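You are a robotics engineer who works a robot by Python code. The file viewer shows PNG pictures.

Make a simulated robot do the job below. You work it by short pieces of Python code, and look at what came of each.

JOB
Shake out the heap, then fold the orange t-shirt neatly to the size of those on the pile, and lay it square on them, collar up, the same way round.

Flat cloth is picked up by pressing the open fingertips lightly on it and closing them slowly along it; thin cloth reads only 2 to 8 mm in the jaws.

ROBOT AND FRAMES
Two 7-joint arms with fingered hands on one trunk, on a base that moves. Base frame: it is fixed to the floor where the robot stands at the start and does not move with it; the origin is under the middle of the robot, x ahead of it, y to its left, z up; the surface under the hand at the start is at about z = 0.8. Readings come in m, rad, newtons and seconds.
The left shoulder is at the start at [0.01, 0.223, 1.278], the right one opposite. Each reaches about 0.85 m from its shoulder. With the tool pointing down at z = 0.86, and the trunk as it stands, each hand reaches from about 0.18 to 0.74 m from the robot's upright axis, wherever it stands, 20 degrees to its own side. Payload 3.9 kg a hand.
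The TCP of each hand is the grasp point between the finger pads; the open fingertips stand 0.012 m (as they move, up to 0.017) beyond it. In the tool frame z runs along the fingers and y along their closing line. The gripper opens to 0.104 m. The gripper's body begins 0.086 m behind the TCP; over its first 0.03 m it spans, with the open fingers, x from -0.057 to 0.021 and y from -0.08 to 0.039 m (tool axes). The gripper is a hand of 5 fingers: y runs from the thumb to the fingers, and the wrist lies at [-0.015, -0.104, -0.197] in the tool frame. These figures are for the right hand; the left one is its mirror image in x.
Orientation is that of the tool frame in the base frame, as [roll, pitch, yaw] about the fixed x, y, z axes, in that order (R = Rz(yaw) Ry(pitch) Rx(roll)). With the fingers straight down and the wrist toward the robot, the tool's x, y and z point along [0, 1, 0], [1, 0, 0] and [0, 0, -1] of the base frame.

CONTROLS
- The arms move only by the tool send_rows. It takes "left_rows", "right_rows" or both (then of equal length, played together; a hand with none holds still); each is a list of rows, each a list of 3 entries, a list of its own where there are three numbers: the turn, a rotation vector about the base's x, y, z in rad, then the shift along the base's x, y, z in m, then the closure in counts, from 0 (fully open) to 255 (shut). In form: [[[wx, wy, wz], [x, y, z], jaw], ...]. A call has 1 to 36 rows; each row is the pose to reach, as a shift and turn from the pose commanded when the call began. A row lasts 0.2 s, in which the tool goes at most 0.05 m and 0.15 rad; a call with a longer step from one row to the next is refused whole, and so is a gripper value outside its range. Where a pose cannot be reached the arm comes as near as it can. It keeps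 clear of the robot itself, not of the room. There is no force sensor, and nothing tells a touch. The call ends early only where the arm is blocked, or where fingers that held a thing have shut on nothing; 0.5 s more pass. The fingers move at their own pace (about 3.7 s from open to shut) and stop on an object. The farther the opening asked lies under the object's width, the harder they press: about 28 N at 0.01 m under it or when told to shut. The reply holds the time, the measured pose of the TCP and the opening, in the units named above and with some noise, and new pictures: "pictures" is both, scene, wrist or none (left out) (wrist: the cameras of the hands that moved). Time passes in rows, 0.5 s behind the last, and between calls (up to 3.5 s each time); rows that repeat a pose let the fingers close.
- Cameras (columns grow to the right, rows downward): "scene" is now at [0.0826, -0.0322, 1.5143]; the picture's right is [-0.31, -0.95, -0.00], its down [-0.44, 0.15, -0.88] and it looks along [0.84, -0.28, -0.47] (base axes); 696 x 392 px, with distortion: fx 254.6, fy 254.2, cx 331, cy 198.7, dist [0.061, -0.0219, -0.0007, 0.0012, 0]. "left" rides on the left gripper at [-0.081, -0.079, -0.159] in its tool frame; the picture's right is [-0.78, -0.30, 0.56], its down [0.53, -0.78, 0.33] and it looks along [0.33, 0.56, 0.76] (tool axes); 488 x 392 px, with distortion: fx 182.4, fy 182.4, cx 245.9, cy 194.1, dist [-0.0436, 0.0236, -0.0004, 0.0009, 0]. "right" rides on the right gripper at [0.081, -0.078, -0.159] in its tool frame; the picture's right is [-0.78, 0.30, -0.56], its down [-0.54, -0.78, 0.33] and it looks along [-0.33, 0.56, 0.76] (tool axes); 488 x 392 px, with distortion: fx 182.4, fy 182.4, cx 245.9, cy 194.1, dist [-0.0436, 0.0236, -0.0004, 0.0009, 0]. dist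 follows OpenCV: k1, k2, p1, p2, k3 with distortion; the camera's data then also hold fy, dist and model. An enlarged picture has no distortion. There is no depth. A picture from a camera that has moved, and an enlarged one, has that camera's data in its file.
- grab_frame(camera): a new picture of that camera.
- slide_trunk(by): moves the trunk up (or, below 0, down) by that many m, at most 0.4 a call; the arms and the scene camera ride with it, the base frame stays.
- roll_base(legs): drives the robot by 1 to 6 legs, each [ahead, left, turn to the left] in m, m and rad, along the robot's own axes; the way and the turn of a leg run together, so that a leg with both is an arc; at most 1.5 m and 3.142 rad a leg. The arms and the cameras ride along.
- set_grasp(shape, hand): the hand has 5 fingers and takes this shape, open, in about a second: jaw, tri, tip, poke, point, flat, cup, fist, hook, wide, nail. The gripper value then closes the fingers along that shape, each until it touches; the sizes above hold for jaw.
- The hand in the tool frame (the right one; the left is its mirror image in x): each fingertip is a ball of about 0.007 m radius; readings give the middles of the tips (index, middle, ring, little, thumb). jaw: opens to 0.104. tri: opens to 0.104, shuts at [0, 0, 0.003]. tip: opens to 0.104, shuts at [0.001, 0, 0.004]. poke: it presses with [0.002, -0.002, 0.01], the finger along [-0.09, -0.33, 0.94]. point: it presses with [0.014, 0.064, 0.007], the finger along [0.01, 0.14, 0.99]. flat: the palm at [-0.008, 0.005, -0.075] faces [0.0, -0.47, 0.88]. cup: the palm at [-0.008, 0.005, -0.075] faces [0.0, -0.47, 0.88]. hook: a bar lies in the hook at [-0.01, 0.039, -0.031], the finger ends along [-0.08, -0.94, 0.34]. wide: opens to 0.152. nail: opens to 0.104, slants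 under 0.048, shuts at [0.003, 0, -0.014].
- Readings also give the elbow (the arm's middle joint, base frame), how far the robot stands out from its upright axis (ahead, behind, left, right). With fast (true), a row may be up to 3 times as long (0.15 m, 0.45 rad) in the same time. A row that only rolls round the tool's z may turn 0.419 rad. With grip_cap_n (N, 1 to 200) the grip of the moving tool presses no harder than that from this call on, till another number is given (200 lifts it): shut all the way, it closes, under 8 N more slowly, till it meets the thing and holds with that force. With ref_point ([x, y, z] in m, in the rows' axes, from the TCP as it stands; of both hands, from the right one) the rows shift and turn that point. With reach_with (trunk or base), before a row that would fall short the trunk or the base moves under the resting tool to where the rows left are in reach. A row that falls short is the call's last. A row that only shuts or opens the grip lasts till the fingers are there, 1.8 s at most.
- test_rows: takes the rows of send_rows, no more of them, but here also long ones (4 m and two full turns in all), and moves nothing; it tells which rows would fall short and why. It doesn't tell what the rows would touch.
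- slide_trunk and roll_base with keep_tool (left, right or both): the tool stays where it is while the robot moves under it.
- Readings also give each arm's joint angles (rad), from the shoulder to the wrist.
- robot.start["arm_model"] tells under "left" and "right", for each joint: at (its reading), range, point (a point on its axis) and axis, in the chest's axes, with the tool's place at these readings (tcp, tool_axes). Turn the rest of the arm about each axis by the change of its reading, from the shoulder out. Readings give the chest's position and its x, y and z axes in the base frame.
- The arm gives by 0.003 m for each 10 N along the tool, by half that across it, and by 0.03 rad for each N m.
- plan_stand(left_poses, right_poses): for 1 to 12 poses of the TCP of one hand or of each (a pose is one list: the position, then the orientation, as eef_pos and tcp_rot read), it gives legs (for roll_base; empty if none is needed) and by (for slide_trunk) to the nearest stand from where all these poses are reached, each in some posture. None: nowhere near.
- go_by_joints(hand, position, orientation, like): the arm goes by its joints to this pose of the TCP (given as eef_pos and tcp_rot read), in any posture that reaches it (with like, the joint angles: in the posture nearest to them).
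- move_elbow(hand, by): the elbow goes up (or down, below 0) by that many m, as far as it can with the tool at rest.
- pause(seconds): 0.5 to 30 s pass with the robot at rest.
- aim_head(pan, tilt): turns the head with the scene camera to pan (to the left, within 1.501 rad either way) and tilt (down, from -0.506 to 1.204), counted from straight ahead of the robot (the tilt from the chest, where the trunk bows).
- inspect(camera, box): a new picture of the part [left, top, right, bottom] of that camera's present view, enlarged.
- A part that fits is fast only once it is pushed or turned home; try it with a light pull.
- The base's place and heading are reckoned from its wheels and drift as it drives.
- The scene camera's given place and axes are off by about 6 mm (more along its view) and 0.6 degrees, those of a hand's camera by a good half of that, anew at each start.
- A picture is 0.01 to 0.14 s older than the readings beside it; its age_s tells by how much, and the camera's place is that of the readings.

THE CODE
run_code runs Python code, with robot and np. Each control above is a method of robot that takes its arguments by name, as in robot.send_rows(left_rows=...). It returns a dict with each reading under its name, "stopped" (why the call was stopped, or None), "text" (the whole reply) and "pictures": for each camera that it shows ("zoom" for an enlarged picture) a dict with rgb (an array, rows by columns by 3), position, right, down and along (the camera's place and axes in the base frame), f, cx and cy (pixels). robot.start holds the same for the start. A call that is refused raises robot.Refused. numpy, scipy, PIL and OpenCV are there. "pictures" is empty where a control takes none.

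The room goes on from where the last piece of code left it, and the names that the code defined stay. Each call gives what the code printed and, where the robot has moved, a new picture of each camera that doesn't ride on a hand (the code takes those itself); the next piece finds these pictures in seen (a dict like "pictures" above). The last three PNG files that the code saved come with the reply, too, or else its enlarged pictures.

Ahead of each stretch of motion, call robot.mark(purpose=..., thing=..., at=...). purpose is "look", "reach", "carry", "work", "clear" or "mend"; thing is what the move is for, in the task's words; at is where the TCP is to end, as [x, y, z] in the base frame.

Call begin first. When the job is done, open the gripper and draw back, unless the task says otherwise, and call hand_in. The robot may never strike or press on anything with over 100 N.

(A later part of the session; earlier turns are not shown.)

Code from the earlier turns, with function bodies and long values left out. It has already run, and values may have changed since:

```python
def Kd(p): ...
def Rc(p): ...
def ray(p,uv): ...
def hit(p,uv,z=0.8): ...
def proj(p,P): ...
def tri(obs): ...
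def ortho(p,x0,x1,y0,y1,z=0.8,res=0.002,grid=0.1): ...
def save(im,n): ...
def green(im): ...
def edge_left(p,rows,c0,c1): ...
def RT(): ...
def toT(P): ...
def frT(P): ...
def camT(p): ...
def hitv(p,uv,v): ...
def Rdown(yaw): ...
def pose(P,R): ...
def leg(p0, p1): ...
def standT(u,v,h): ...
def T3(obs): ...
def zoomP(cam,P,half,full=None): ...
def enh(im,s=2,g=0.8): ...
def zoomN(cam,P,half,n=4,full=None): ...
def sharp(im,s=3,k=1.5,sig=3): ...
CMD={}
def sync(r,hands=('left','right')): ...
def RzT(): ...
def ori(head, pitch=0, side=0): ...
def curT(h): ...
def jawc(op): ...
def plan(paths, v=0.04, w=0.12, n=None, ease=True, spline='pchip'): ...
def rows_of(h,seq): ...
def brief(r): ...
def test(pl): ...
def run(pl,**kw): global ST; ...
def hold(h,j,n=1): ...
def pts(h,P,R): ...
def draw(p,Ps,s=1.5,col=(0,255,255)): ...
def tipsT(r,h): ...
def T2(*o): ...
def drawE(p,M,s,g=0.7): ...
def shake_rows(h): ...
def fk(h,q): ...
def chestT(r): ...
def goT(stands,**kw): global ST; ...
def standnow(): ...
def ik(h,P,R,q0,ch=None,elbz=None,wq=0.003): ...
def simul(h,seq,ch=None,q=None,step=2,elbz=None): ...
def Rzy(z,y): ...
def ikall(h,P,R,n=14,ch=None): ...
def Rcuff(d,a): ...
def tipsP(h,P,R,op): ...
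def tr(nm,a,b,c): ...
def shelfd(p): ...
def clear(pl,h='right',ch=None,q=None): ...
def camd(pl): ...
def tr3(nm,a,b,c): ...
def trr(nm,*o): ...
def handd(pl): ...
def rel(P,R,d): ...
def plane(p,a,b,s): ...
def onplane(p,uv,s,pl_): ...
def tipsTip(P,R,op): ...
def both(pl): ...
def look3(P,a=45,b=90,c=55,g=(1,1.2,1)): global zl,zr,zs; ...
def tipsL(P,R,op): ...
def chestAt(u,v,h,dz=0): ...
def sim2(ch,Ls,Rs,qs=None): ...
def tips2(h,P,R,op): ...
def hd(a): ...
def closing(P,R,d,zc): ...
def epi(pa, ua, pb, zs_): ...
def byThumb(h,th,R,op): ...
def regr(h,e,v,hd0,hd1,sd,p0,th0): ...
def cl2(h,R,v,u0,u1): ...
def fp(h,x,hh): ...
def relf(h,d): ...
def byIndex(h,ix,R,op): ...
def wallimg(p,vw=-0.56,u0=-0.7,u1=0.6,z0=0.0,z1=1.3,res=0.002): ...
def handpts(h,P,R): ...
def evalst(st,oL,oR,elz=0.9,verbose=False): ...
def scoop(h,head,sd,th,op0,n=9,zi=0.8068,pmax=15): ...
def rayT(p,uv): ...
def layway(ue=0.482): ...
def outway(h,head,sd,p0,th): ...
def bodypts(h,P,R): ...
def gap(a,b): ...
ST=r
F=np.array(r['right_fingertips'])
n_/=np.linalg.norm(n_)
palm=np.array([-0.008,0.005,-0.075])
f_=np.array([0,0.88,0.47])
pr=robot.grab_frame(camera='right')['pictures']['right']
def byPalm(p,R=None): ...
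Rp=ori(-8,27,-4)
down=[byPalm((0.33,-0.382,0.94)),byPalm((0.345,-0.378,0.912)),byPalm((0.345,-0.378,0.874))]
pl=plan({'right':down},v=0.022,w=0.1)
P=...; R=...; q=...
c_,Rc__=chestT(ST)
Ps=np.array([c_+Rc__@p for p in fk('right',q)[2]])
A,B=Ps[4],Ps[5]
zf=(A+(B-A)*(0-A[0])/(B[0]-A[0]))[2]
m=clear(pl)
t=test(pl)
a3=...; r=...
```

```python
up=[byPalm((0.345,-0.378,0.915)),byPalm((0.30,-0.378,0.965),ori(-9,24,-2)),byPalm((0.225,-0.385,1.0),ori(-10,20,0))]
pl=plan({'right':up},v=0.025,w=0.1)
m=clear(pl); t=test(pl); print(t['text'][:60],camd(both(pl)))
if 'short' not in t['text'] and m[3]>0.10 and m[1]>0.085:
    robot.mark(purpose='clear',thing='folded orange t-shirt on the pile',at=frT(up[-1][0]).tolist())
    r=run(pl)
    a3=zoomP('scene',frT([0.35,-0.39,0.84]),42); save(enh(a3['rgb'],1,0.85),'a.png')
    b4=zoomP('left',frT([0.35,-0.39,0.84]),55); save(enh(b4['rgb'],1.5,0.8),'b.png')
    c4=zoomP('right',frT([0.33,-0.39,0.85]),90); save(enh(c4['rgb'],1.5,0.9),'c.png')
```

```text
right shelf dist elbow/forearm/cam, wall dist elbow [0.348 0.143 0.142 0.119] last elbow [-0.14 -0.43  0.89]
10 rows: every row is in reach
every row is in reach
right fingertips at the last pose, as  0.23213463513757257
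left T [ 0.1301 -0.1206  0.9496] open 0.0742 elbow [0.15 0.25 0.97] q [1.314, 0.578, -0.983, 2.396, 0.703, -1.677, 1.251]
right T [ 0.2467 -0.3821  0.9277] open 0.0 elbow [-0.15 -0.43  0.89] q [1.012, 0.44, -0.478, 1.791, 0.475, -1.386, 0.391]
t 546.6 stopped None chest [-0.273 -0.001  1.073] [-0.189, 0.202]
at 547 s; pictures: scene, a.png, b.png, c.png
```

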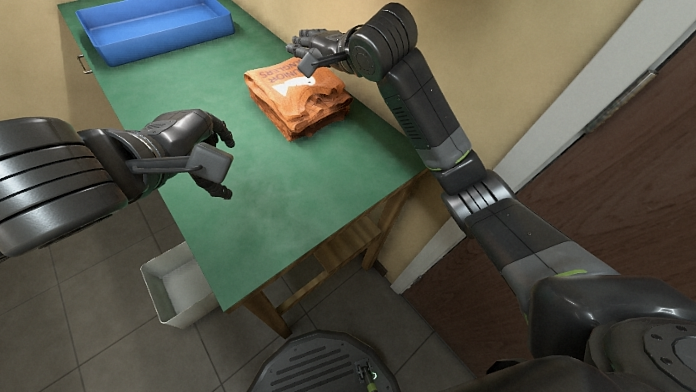

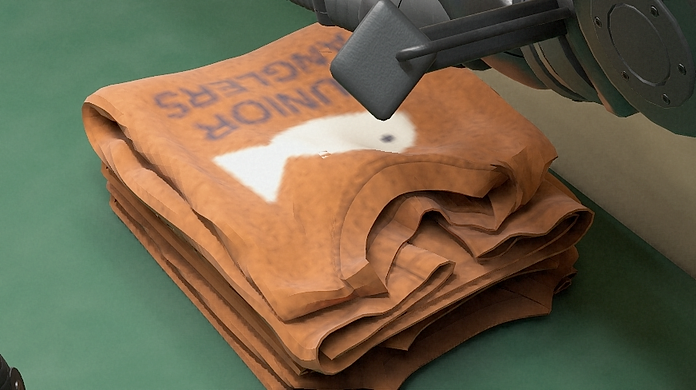

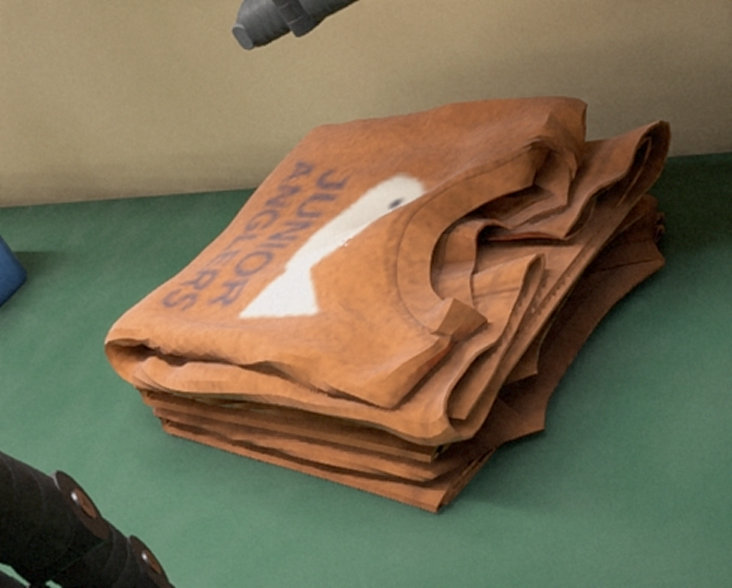

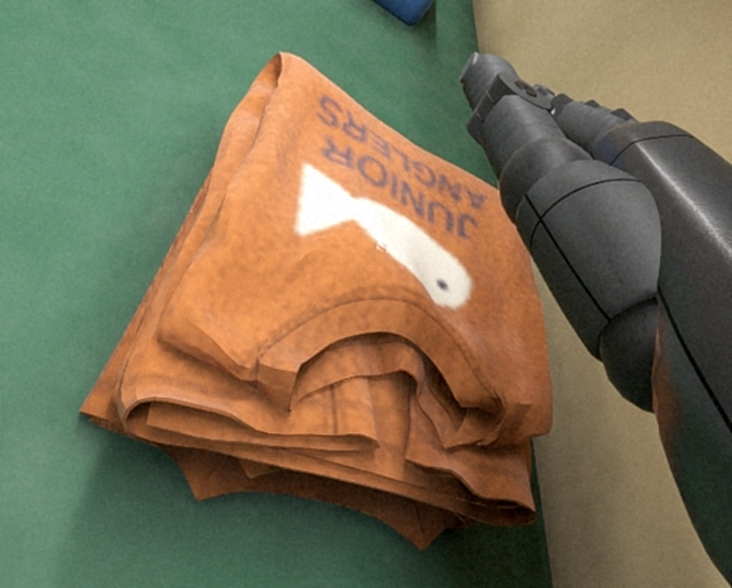

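```python
for nm,pb,pc in (('eye',(395,203),(442,285)),('waist',(310,270),(355,218)),('tail near',(317,314),(298,234)),('tail far',(241,317),(305,163)),('J',(343,176),(468,222)),('A',(303,165),(483,203)),('R shoulder',(584,102),(549,432)),('L shoulder',(391,408),(160,338)),('hem L',(447,436),(120,415)),('hem R',(668,124),(534,515)),('tuck peak',(551,114),(502,402))):
    P,e=T2((b4,pb,1.5),(c4,pc,1.5)); print(nm,P.round(3),e.max().round(4))
pr=robot.grab_frame(camera='right')['pictures']['right']
save(enh(ortho(camT(pr),0.2,0.5,-0.53,-0.27,0.868,0.0004,0.02),1,0.9),'a.png')
```

```text
eye [ 0.332 -0.415  0.876] 0.0013
waist [ 0.345 -0.361  0.88 ] 0.0012
tail near [ 0.324 -0.338  0.874] 0.0013
tail far [ 0.374 -0.334  0.873] 0.0015
J [ 0.372 -0.425  0.888] 0.0016
A [ 0.419 -0.448  0.88 ] 0.0029
R shoulder [ 0.263 -0.47   0.883] 0.0005
L shoulder [ 0.263 -0.304  0.857] 0.0011
hem L [ 0.238 -0.302  0.847] 0.0011
hem R [ 0.23  -0.471  0.867] 0.002
tuck peak [ 0.245 -0.418  0.909] 0.0035
at 547 s; pictures: a.png
```

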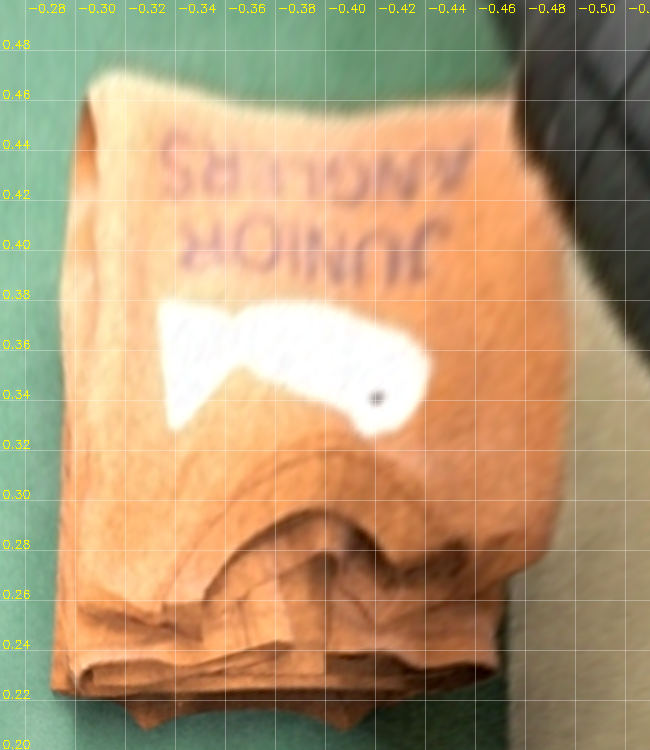

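```python
Rp=ori(-5,28,-4)
down=[byPalm((0.30,-0.425,0.945)),byPalm((0.33,-0.443,0.915)),byPalm((0.33,-0.443,0.874))]
pl=plan({'right':down},v=0.024,w=0.1)
P,R,_=pl['right'][-1]; print((P+R.apply(F)).round(3),pts('right',P,R))
q=np.array(ST['right_joint angles'])
for P,R,_ in pl['right']: q,e,el=ik('right',P,R,q)
c_,Rc__=chestT(ST); Ps=np.array([c_+Rc__@p for p in fk('right',q)[2]])
A,B=Ps[4],Ps[5]; zf=(A+(B-A)*(0-A[0])/(B[0]-A[0]))[2]; print('forearm z at table end',zf,e)
m=clear(pl); t=test(pl); print(t['text'][:60])
if 'short' not in t['text'] and m[3]>0.10 and m[1]>0.085 and zf>0.872:
    robot.mark(purpose='work',thing='pat the folded orange t-shirt flat',at=frT(down[-1][0]).tolist())
    r=run(pl)
    up=[byPalm((0.33,-0.443,0.915)),byPalm((0.29,-0.41,0.965),ori(-8,24,-2)),byPalm((0.225,-0.385,1.0),ori(-10,20,0))]
    pl=plan({'right':up},v=0.025,w=0.1)
    m=clear(pl); t=test(pl); print(t['text'][:60])
    if 'short' not in t['text'] and m[3]>0.10 and m[1]>0.085:
        robot.mark(purpose='clear',thing='folded orange t-shirt on the pile',at=frT(up[-1][0]).tolist())
        r=run(pl)
    a3=zoomP('scene',frT([0.35,-0.39,0.84]),42); save(enh(a3['rgb'],1,0.85),'a.png')
    b4=zoomP('left',frT([0.35,-0.39,0.84]),55); save(enh(b4['rgb'],1.5,0.8),'b.png')
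    pr=robot.grab_frame(camera='right')['pictures']['right']
    save(enh(ortho(camT(pr),0.2,0.5,-0.53,-0.27,0.868,0.0004,0.02),1,0.9),'c.png')
```

```text
[[ 0.435 -0.437  0.865]
 [ 0.443 -0.46   0.868]
 [ 0.43  -0.479  0.868]
 [ 0.4   -0.5    0.863]
 [ 0.391 -0.394  0.866]] {'wrist': array([ 0.1771, -0.4281,  0.9307]), 'cam': array([ 0.2281, -0.3391,  0.9031])}
forearm z at table end 0.8897300669368484 1.647128863506716e-06
right shelf dist elbow/forearm/cam, wall dist elbow [0.351 0.149 0.148 0.12 ] last elbow [-0.12 -0.4   0.88]
10 rows: every row is in reach
every row is in reach
right fingertips at the last pose, as 
left T [ 0.13   -0.1207  0.9497] open 0.0742 elbow [0.15 0.25 0.97] q [1.314, 0.576, -0.983, 2.398, 0.705, -1.679, 1.251]
right T [ 0.3611 -0.4434  0.805 ] open 0.0 elbow [-0.12 -0.4   0.88] q [1.012, 0.314, -0.541, 1.131, 0.478, -0.679, 0.082]
t 549.0 stopped None chest [-0.273 -0.001  1.073] [-0.189, 0.202]
right shelf dist elbow/forearm/cam, wall dist elbow [0.349 0.143 0.142 0.12 ] last elbow [-0.14 -0.43  0.89]
10 rows: every row is in reach
every row is in reach
right fingertips at the last pose, as 
left T [ 0.1302 -0.1207  0.9495] open 0.0742 elbow [0.15 0.25 0.97] q [1.318, 0.576, -0.981, 2.398, 0.707, -1.679, 1.251]
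right T [ 0.2465 -0.3816  0.9277] open 0.0 elbow [-0.15 -0.43  0.89] q [1.018, 0.435, -0.476, 1.791, 0.476, -1.398, 0.389]
t 551.7 stopped None chest [-0.273 -0.001  1.072] [-0.189, 0.202]
at 552 s; pictures: scene, a.png, b.png, c.png
```

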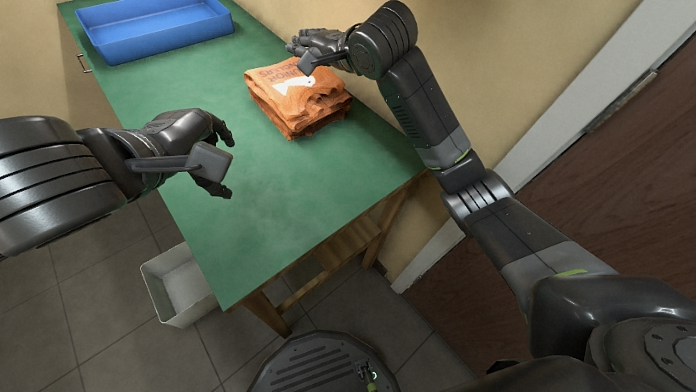

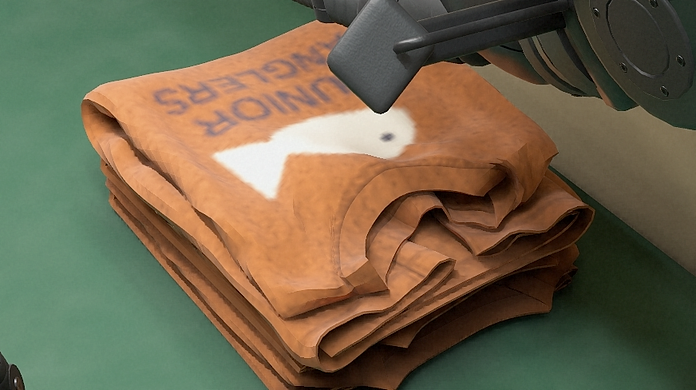

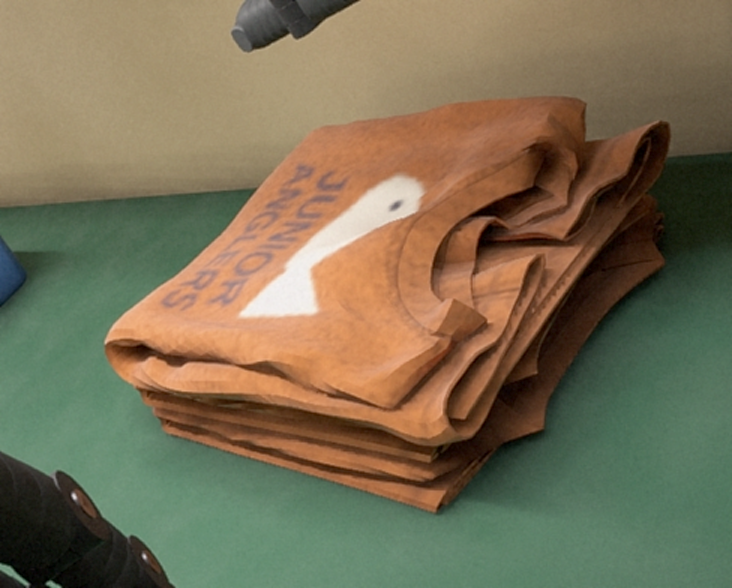

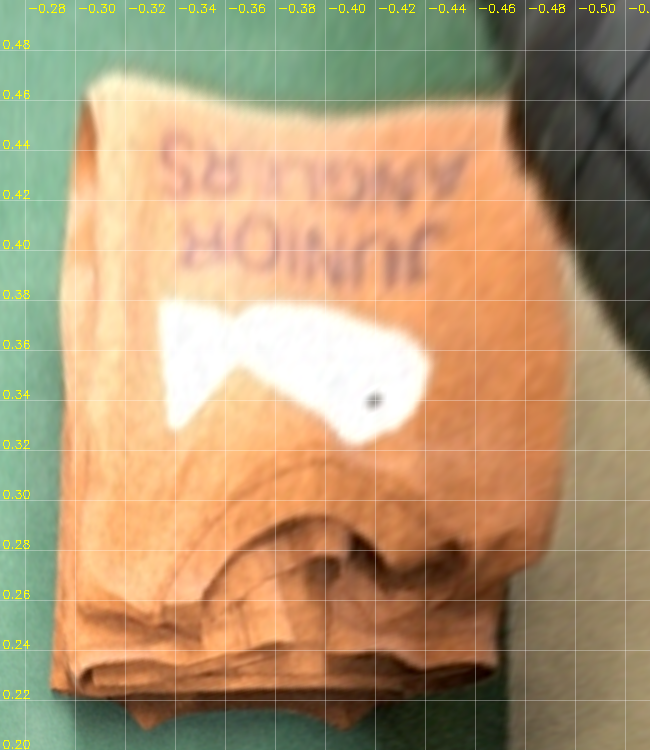

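```python
robot.mark(purpose='clear',thing='folded orange t-shirt on the pile',at=frT([0.10,-0.32,0.928]).tolist())
r=robot.roll_base(legs=[[-0.16,0,0]]); ST=r; sync(r); print(r['stopped'])
r=robot.set_grasp(shape='jaw',hand='right'); ST=r; brief(r); print(standnow())
s=robot.grab_frame(camera='scene')['pictures']['scene']
a3=zoomP('scene',frT([0.35,-0.39,0.84]),36,s); save(enh(a3['rgb'],1,0.85),'a.png')
b4=zoomP('left',frT([0.35,-0.39,0.84]),42); save(enh(b4['rgb'],1.5,0.8),'b.png')
c4=zoomP('right',frT([0.33,-0.39,0.84]),55); save(enh(c4['rgb'],1.5,0.9),'c.png')
```

```text
None
left T [-0.0179 -0.0589  0.9496] open 0.0742 elbow [0.   0.31 0.97] q [1.318, 0.576, -0.981, 2.398, 0.707, -1.681, 1.251]
right T [ 0.1002 -0.319   0.9278] open 0.0978 elbow [-0.29 -0.37  0.89] q [1.018, 0.435, -0.476, 1.789, 0.476, -1.398, 0.387]
t 554.7 stopped None chest [-0.422  0.058  1.072] [-0.189, 0.202]
[ -0.4353   0.0632 -21.314 ]
at 555 s; pictures: scene, a.png, b.png, c.png
```

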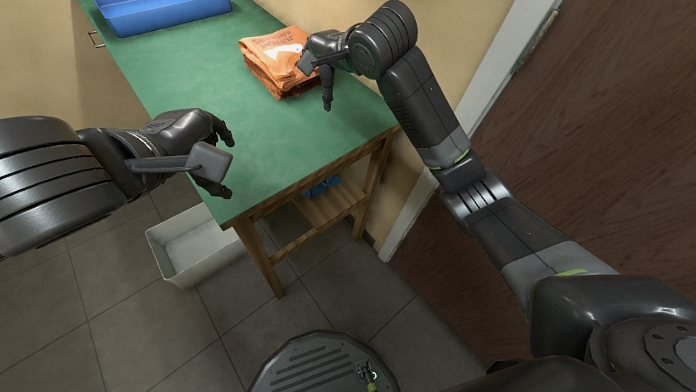

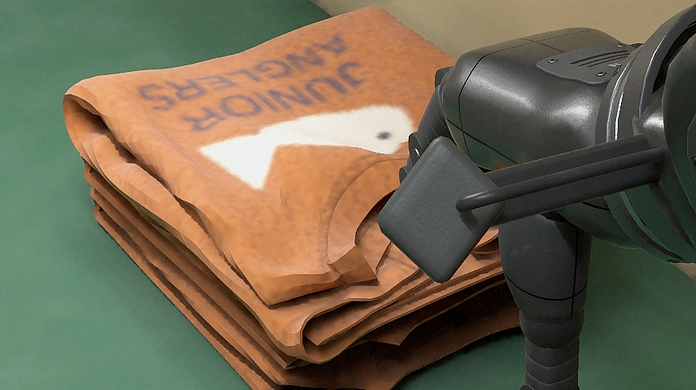

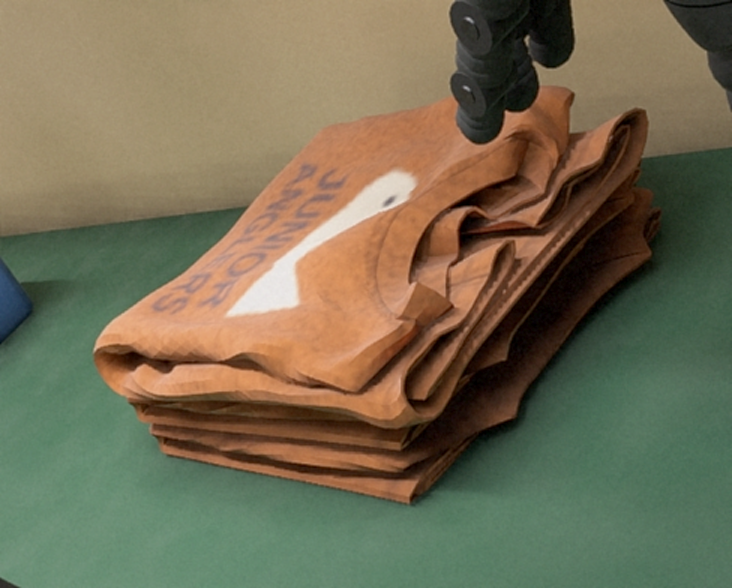

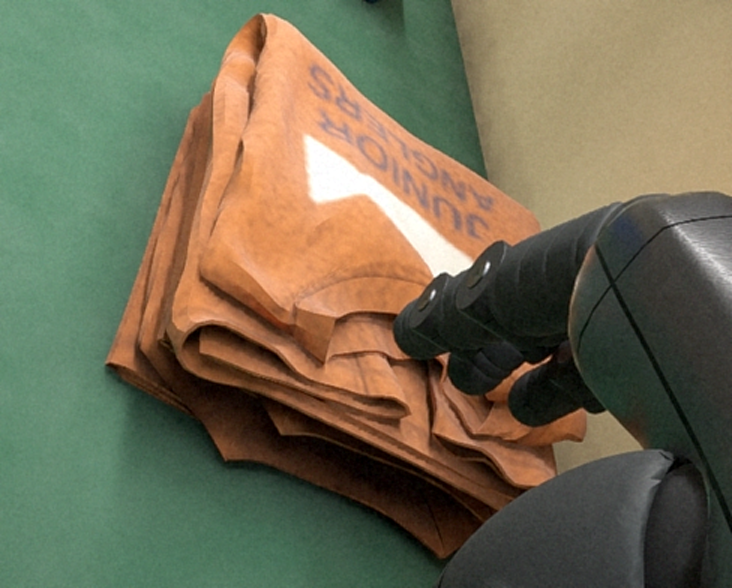

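Request:
hand_in()

```text
Handed in.
```

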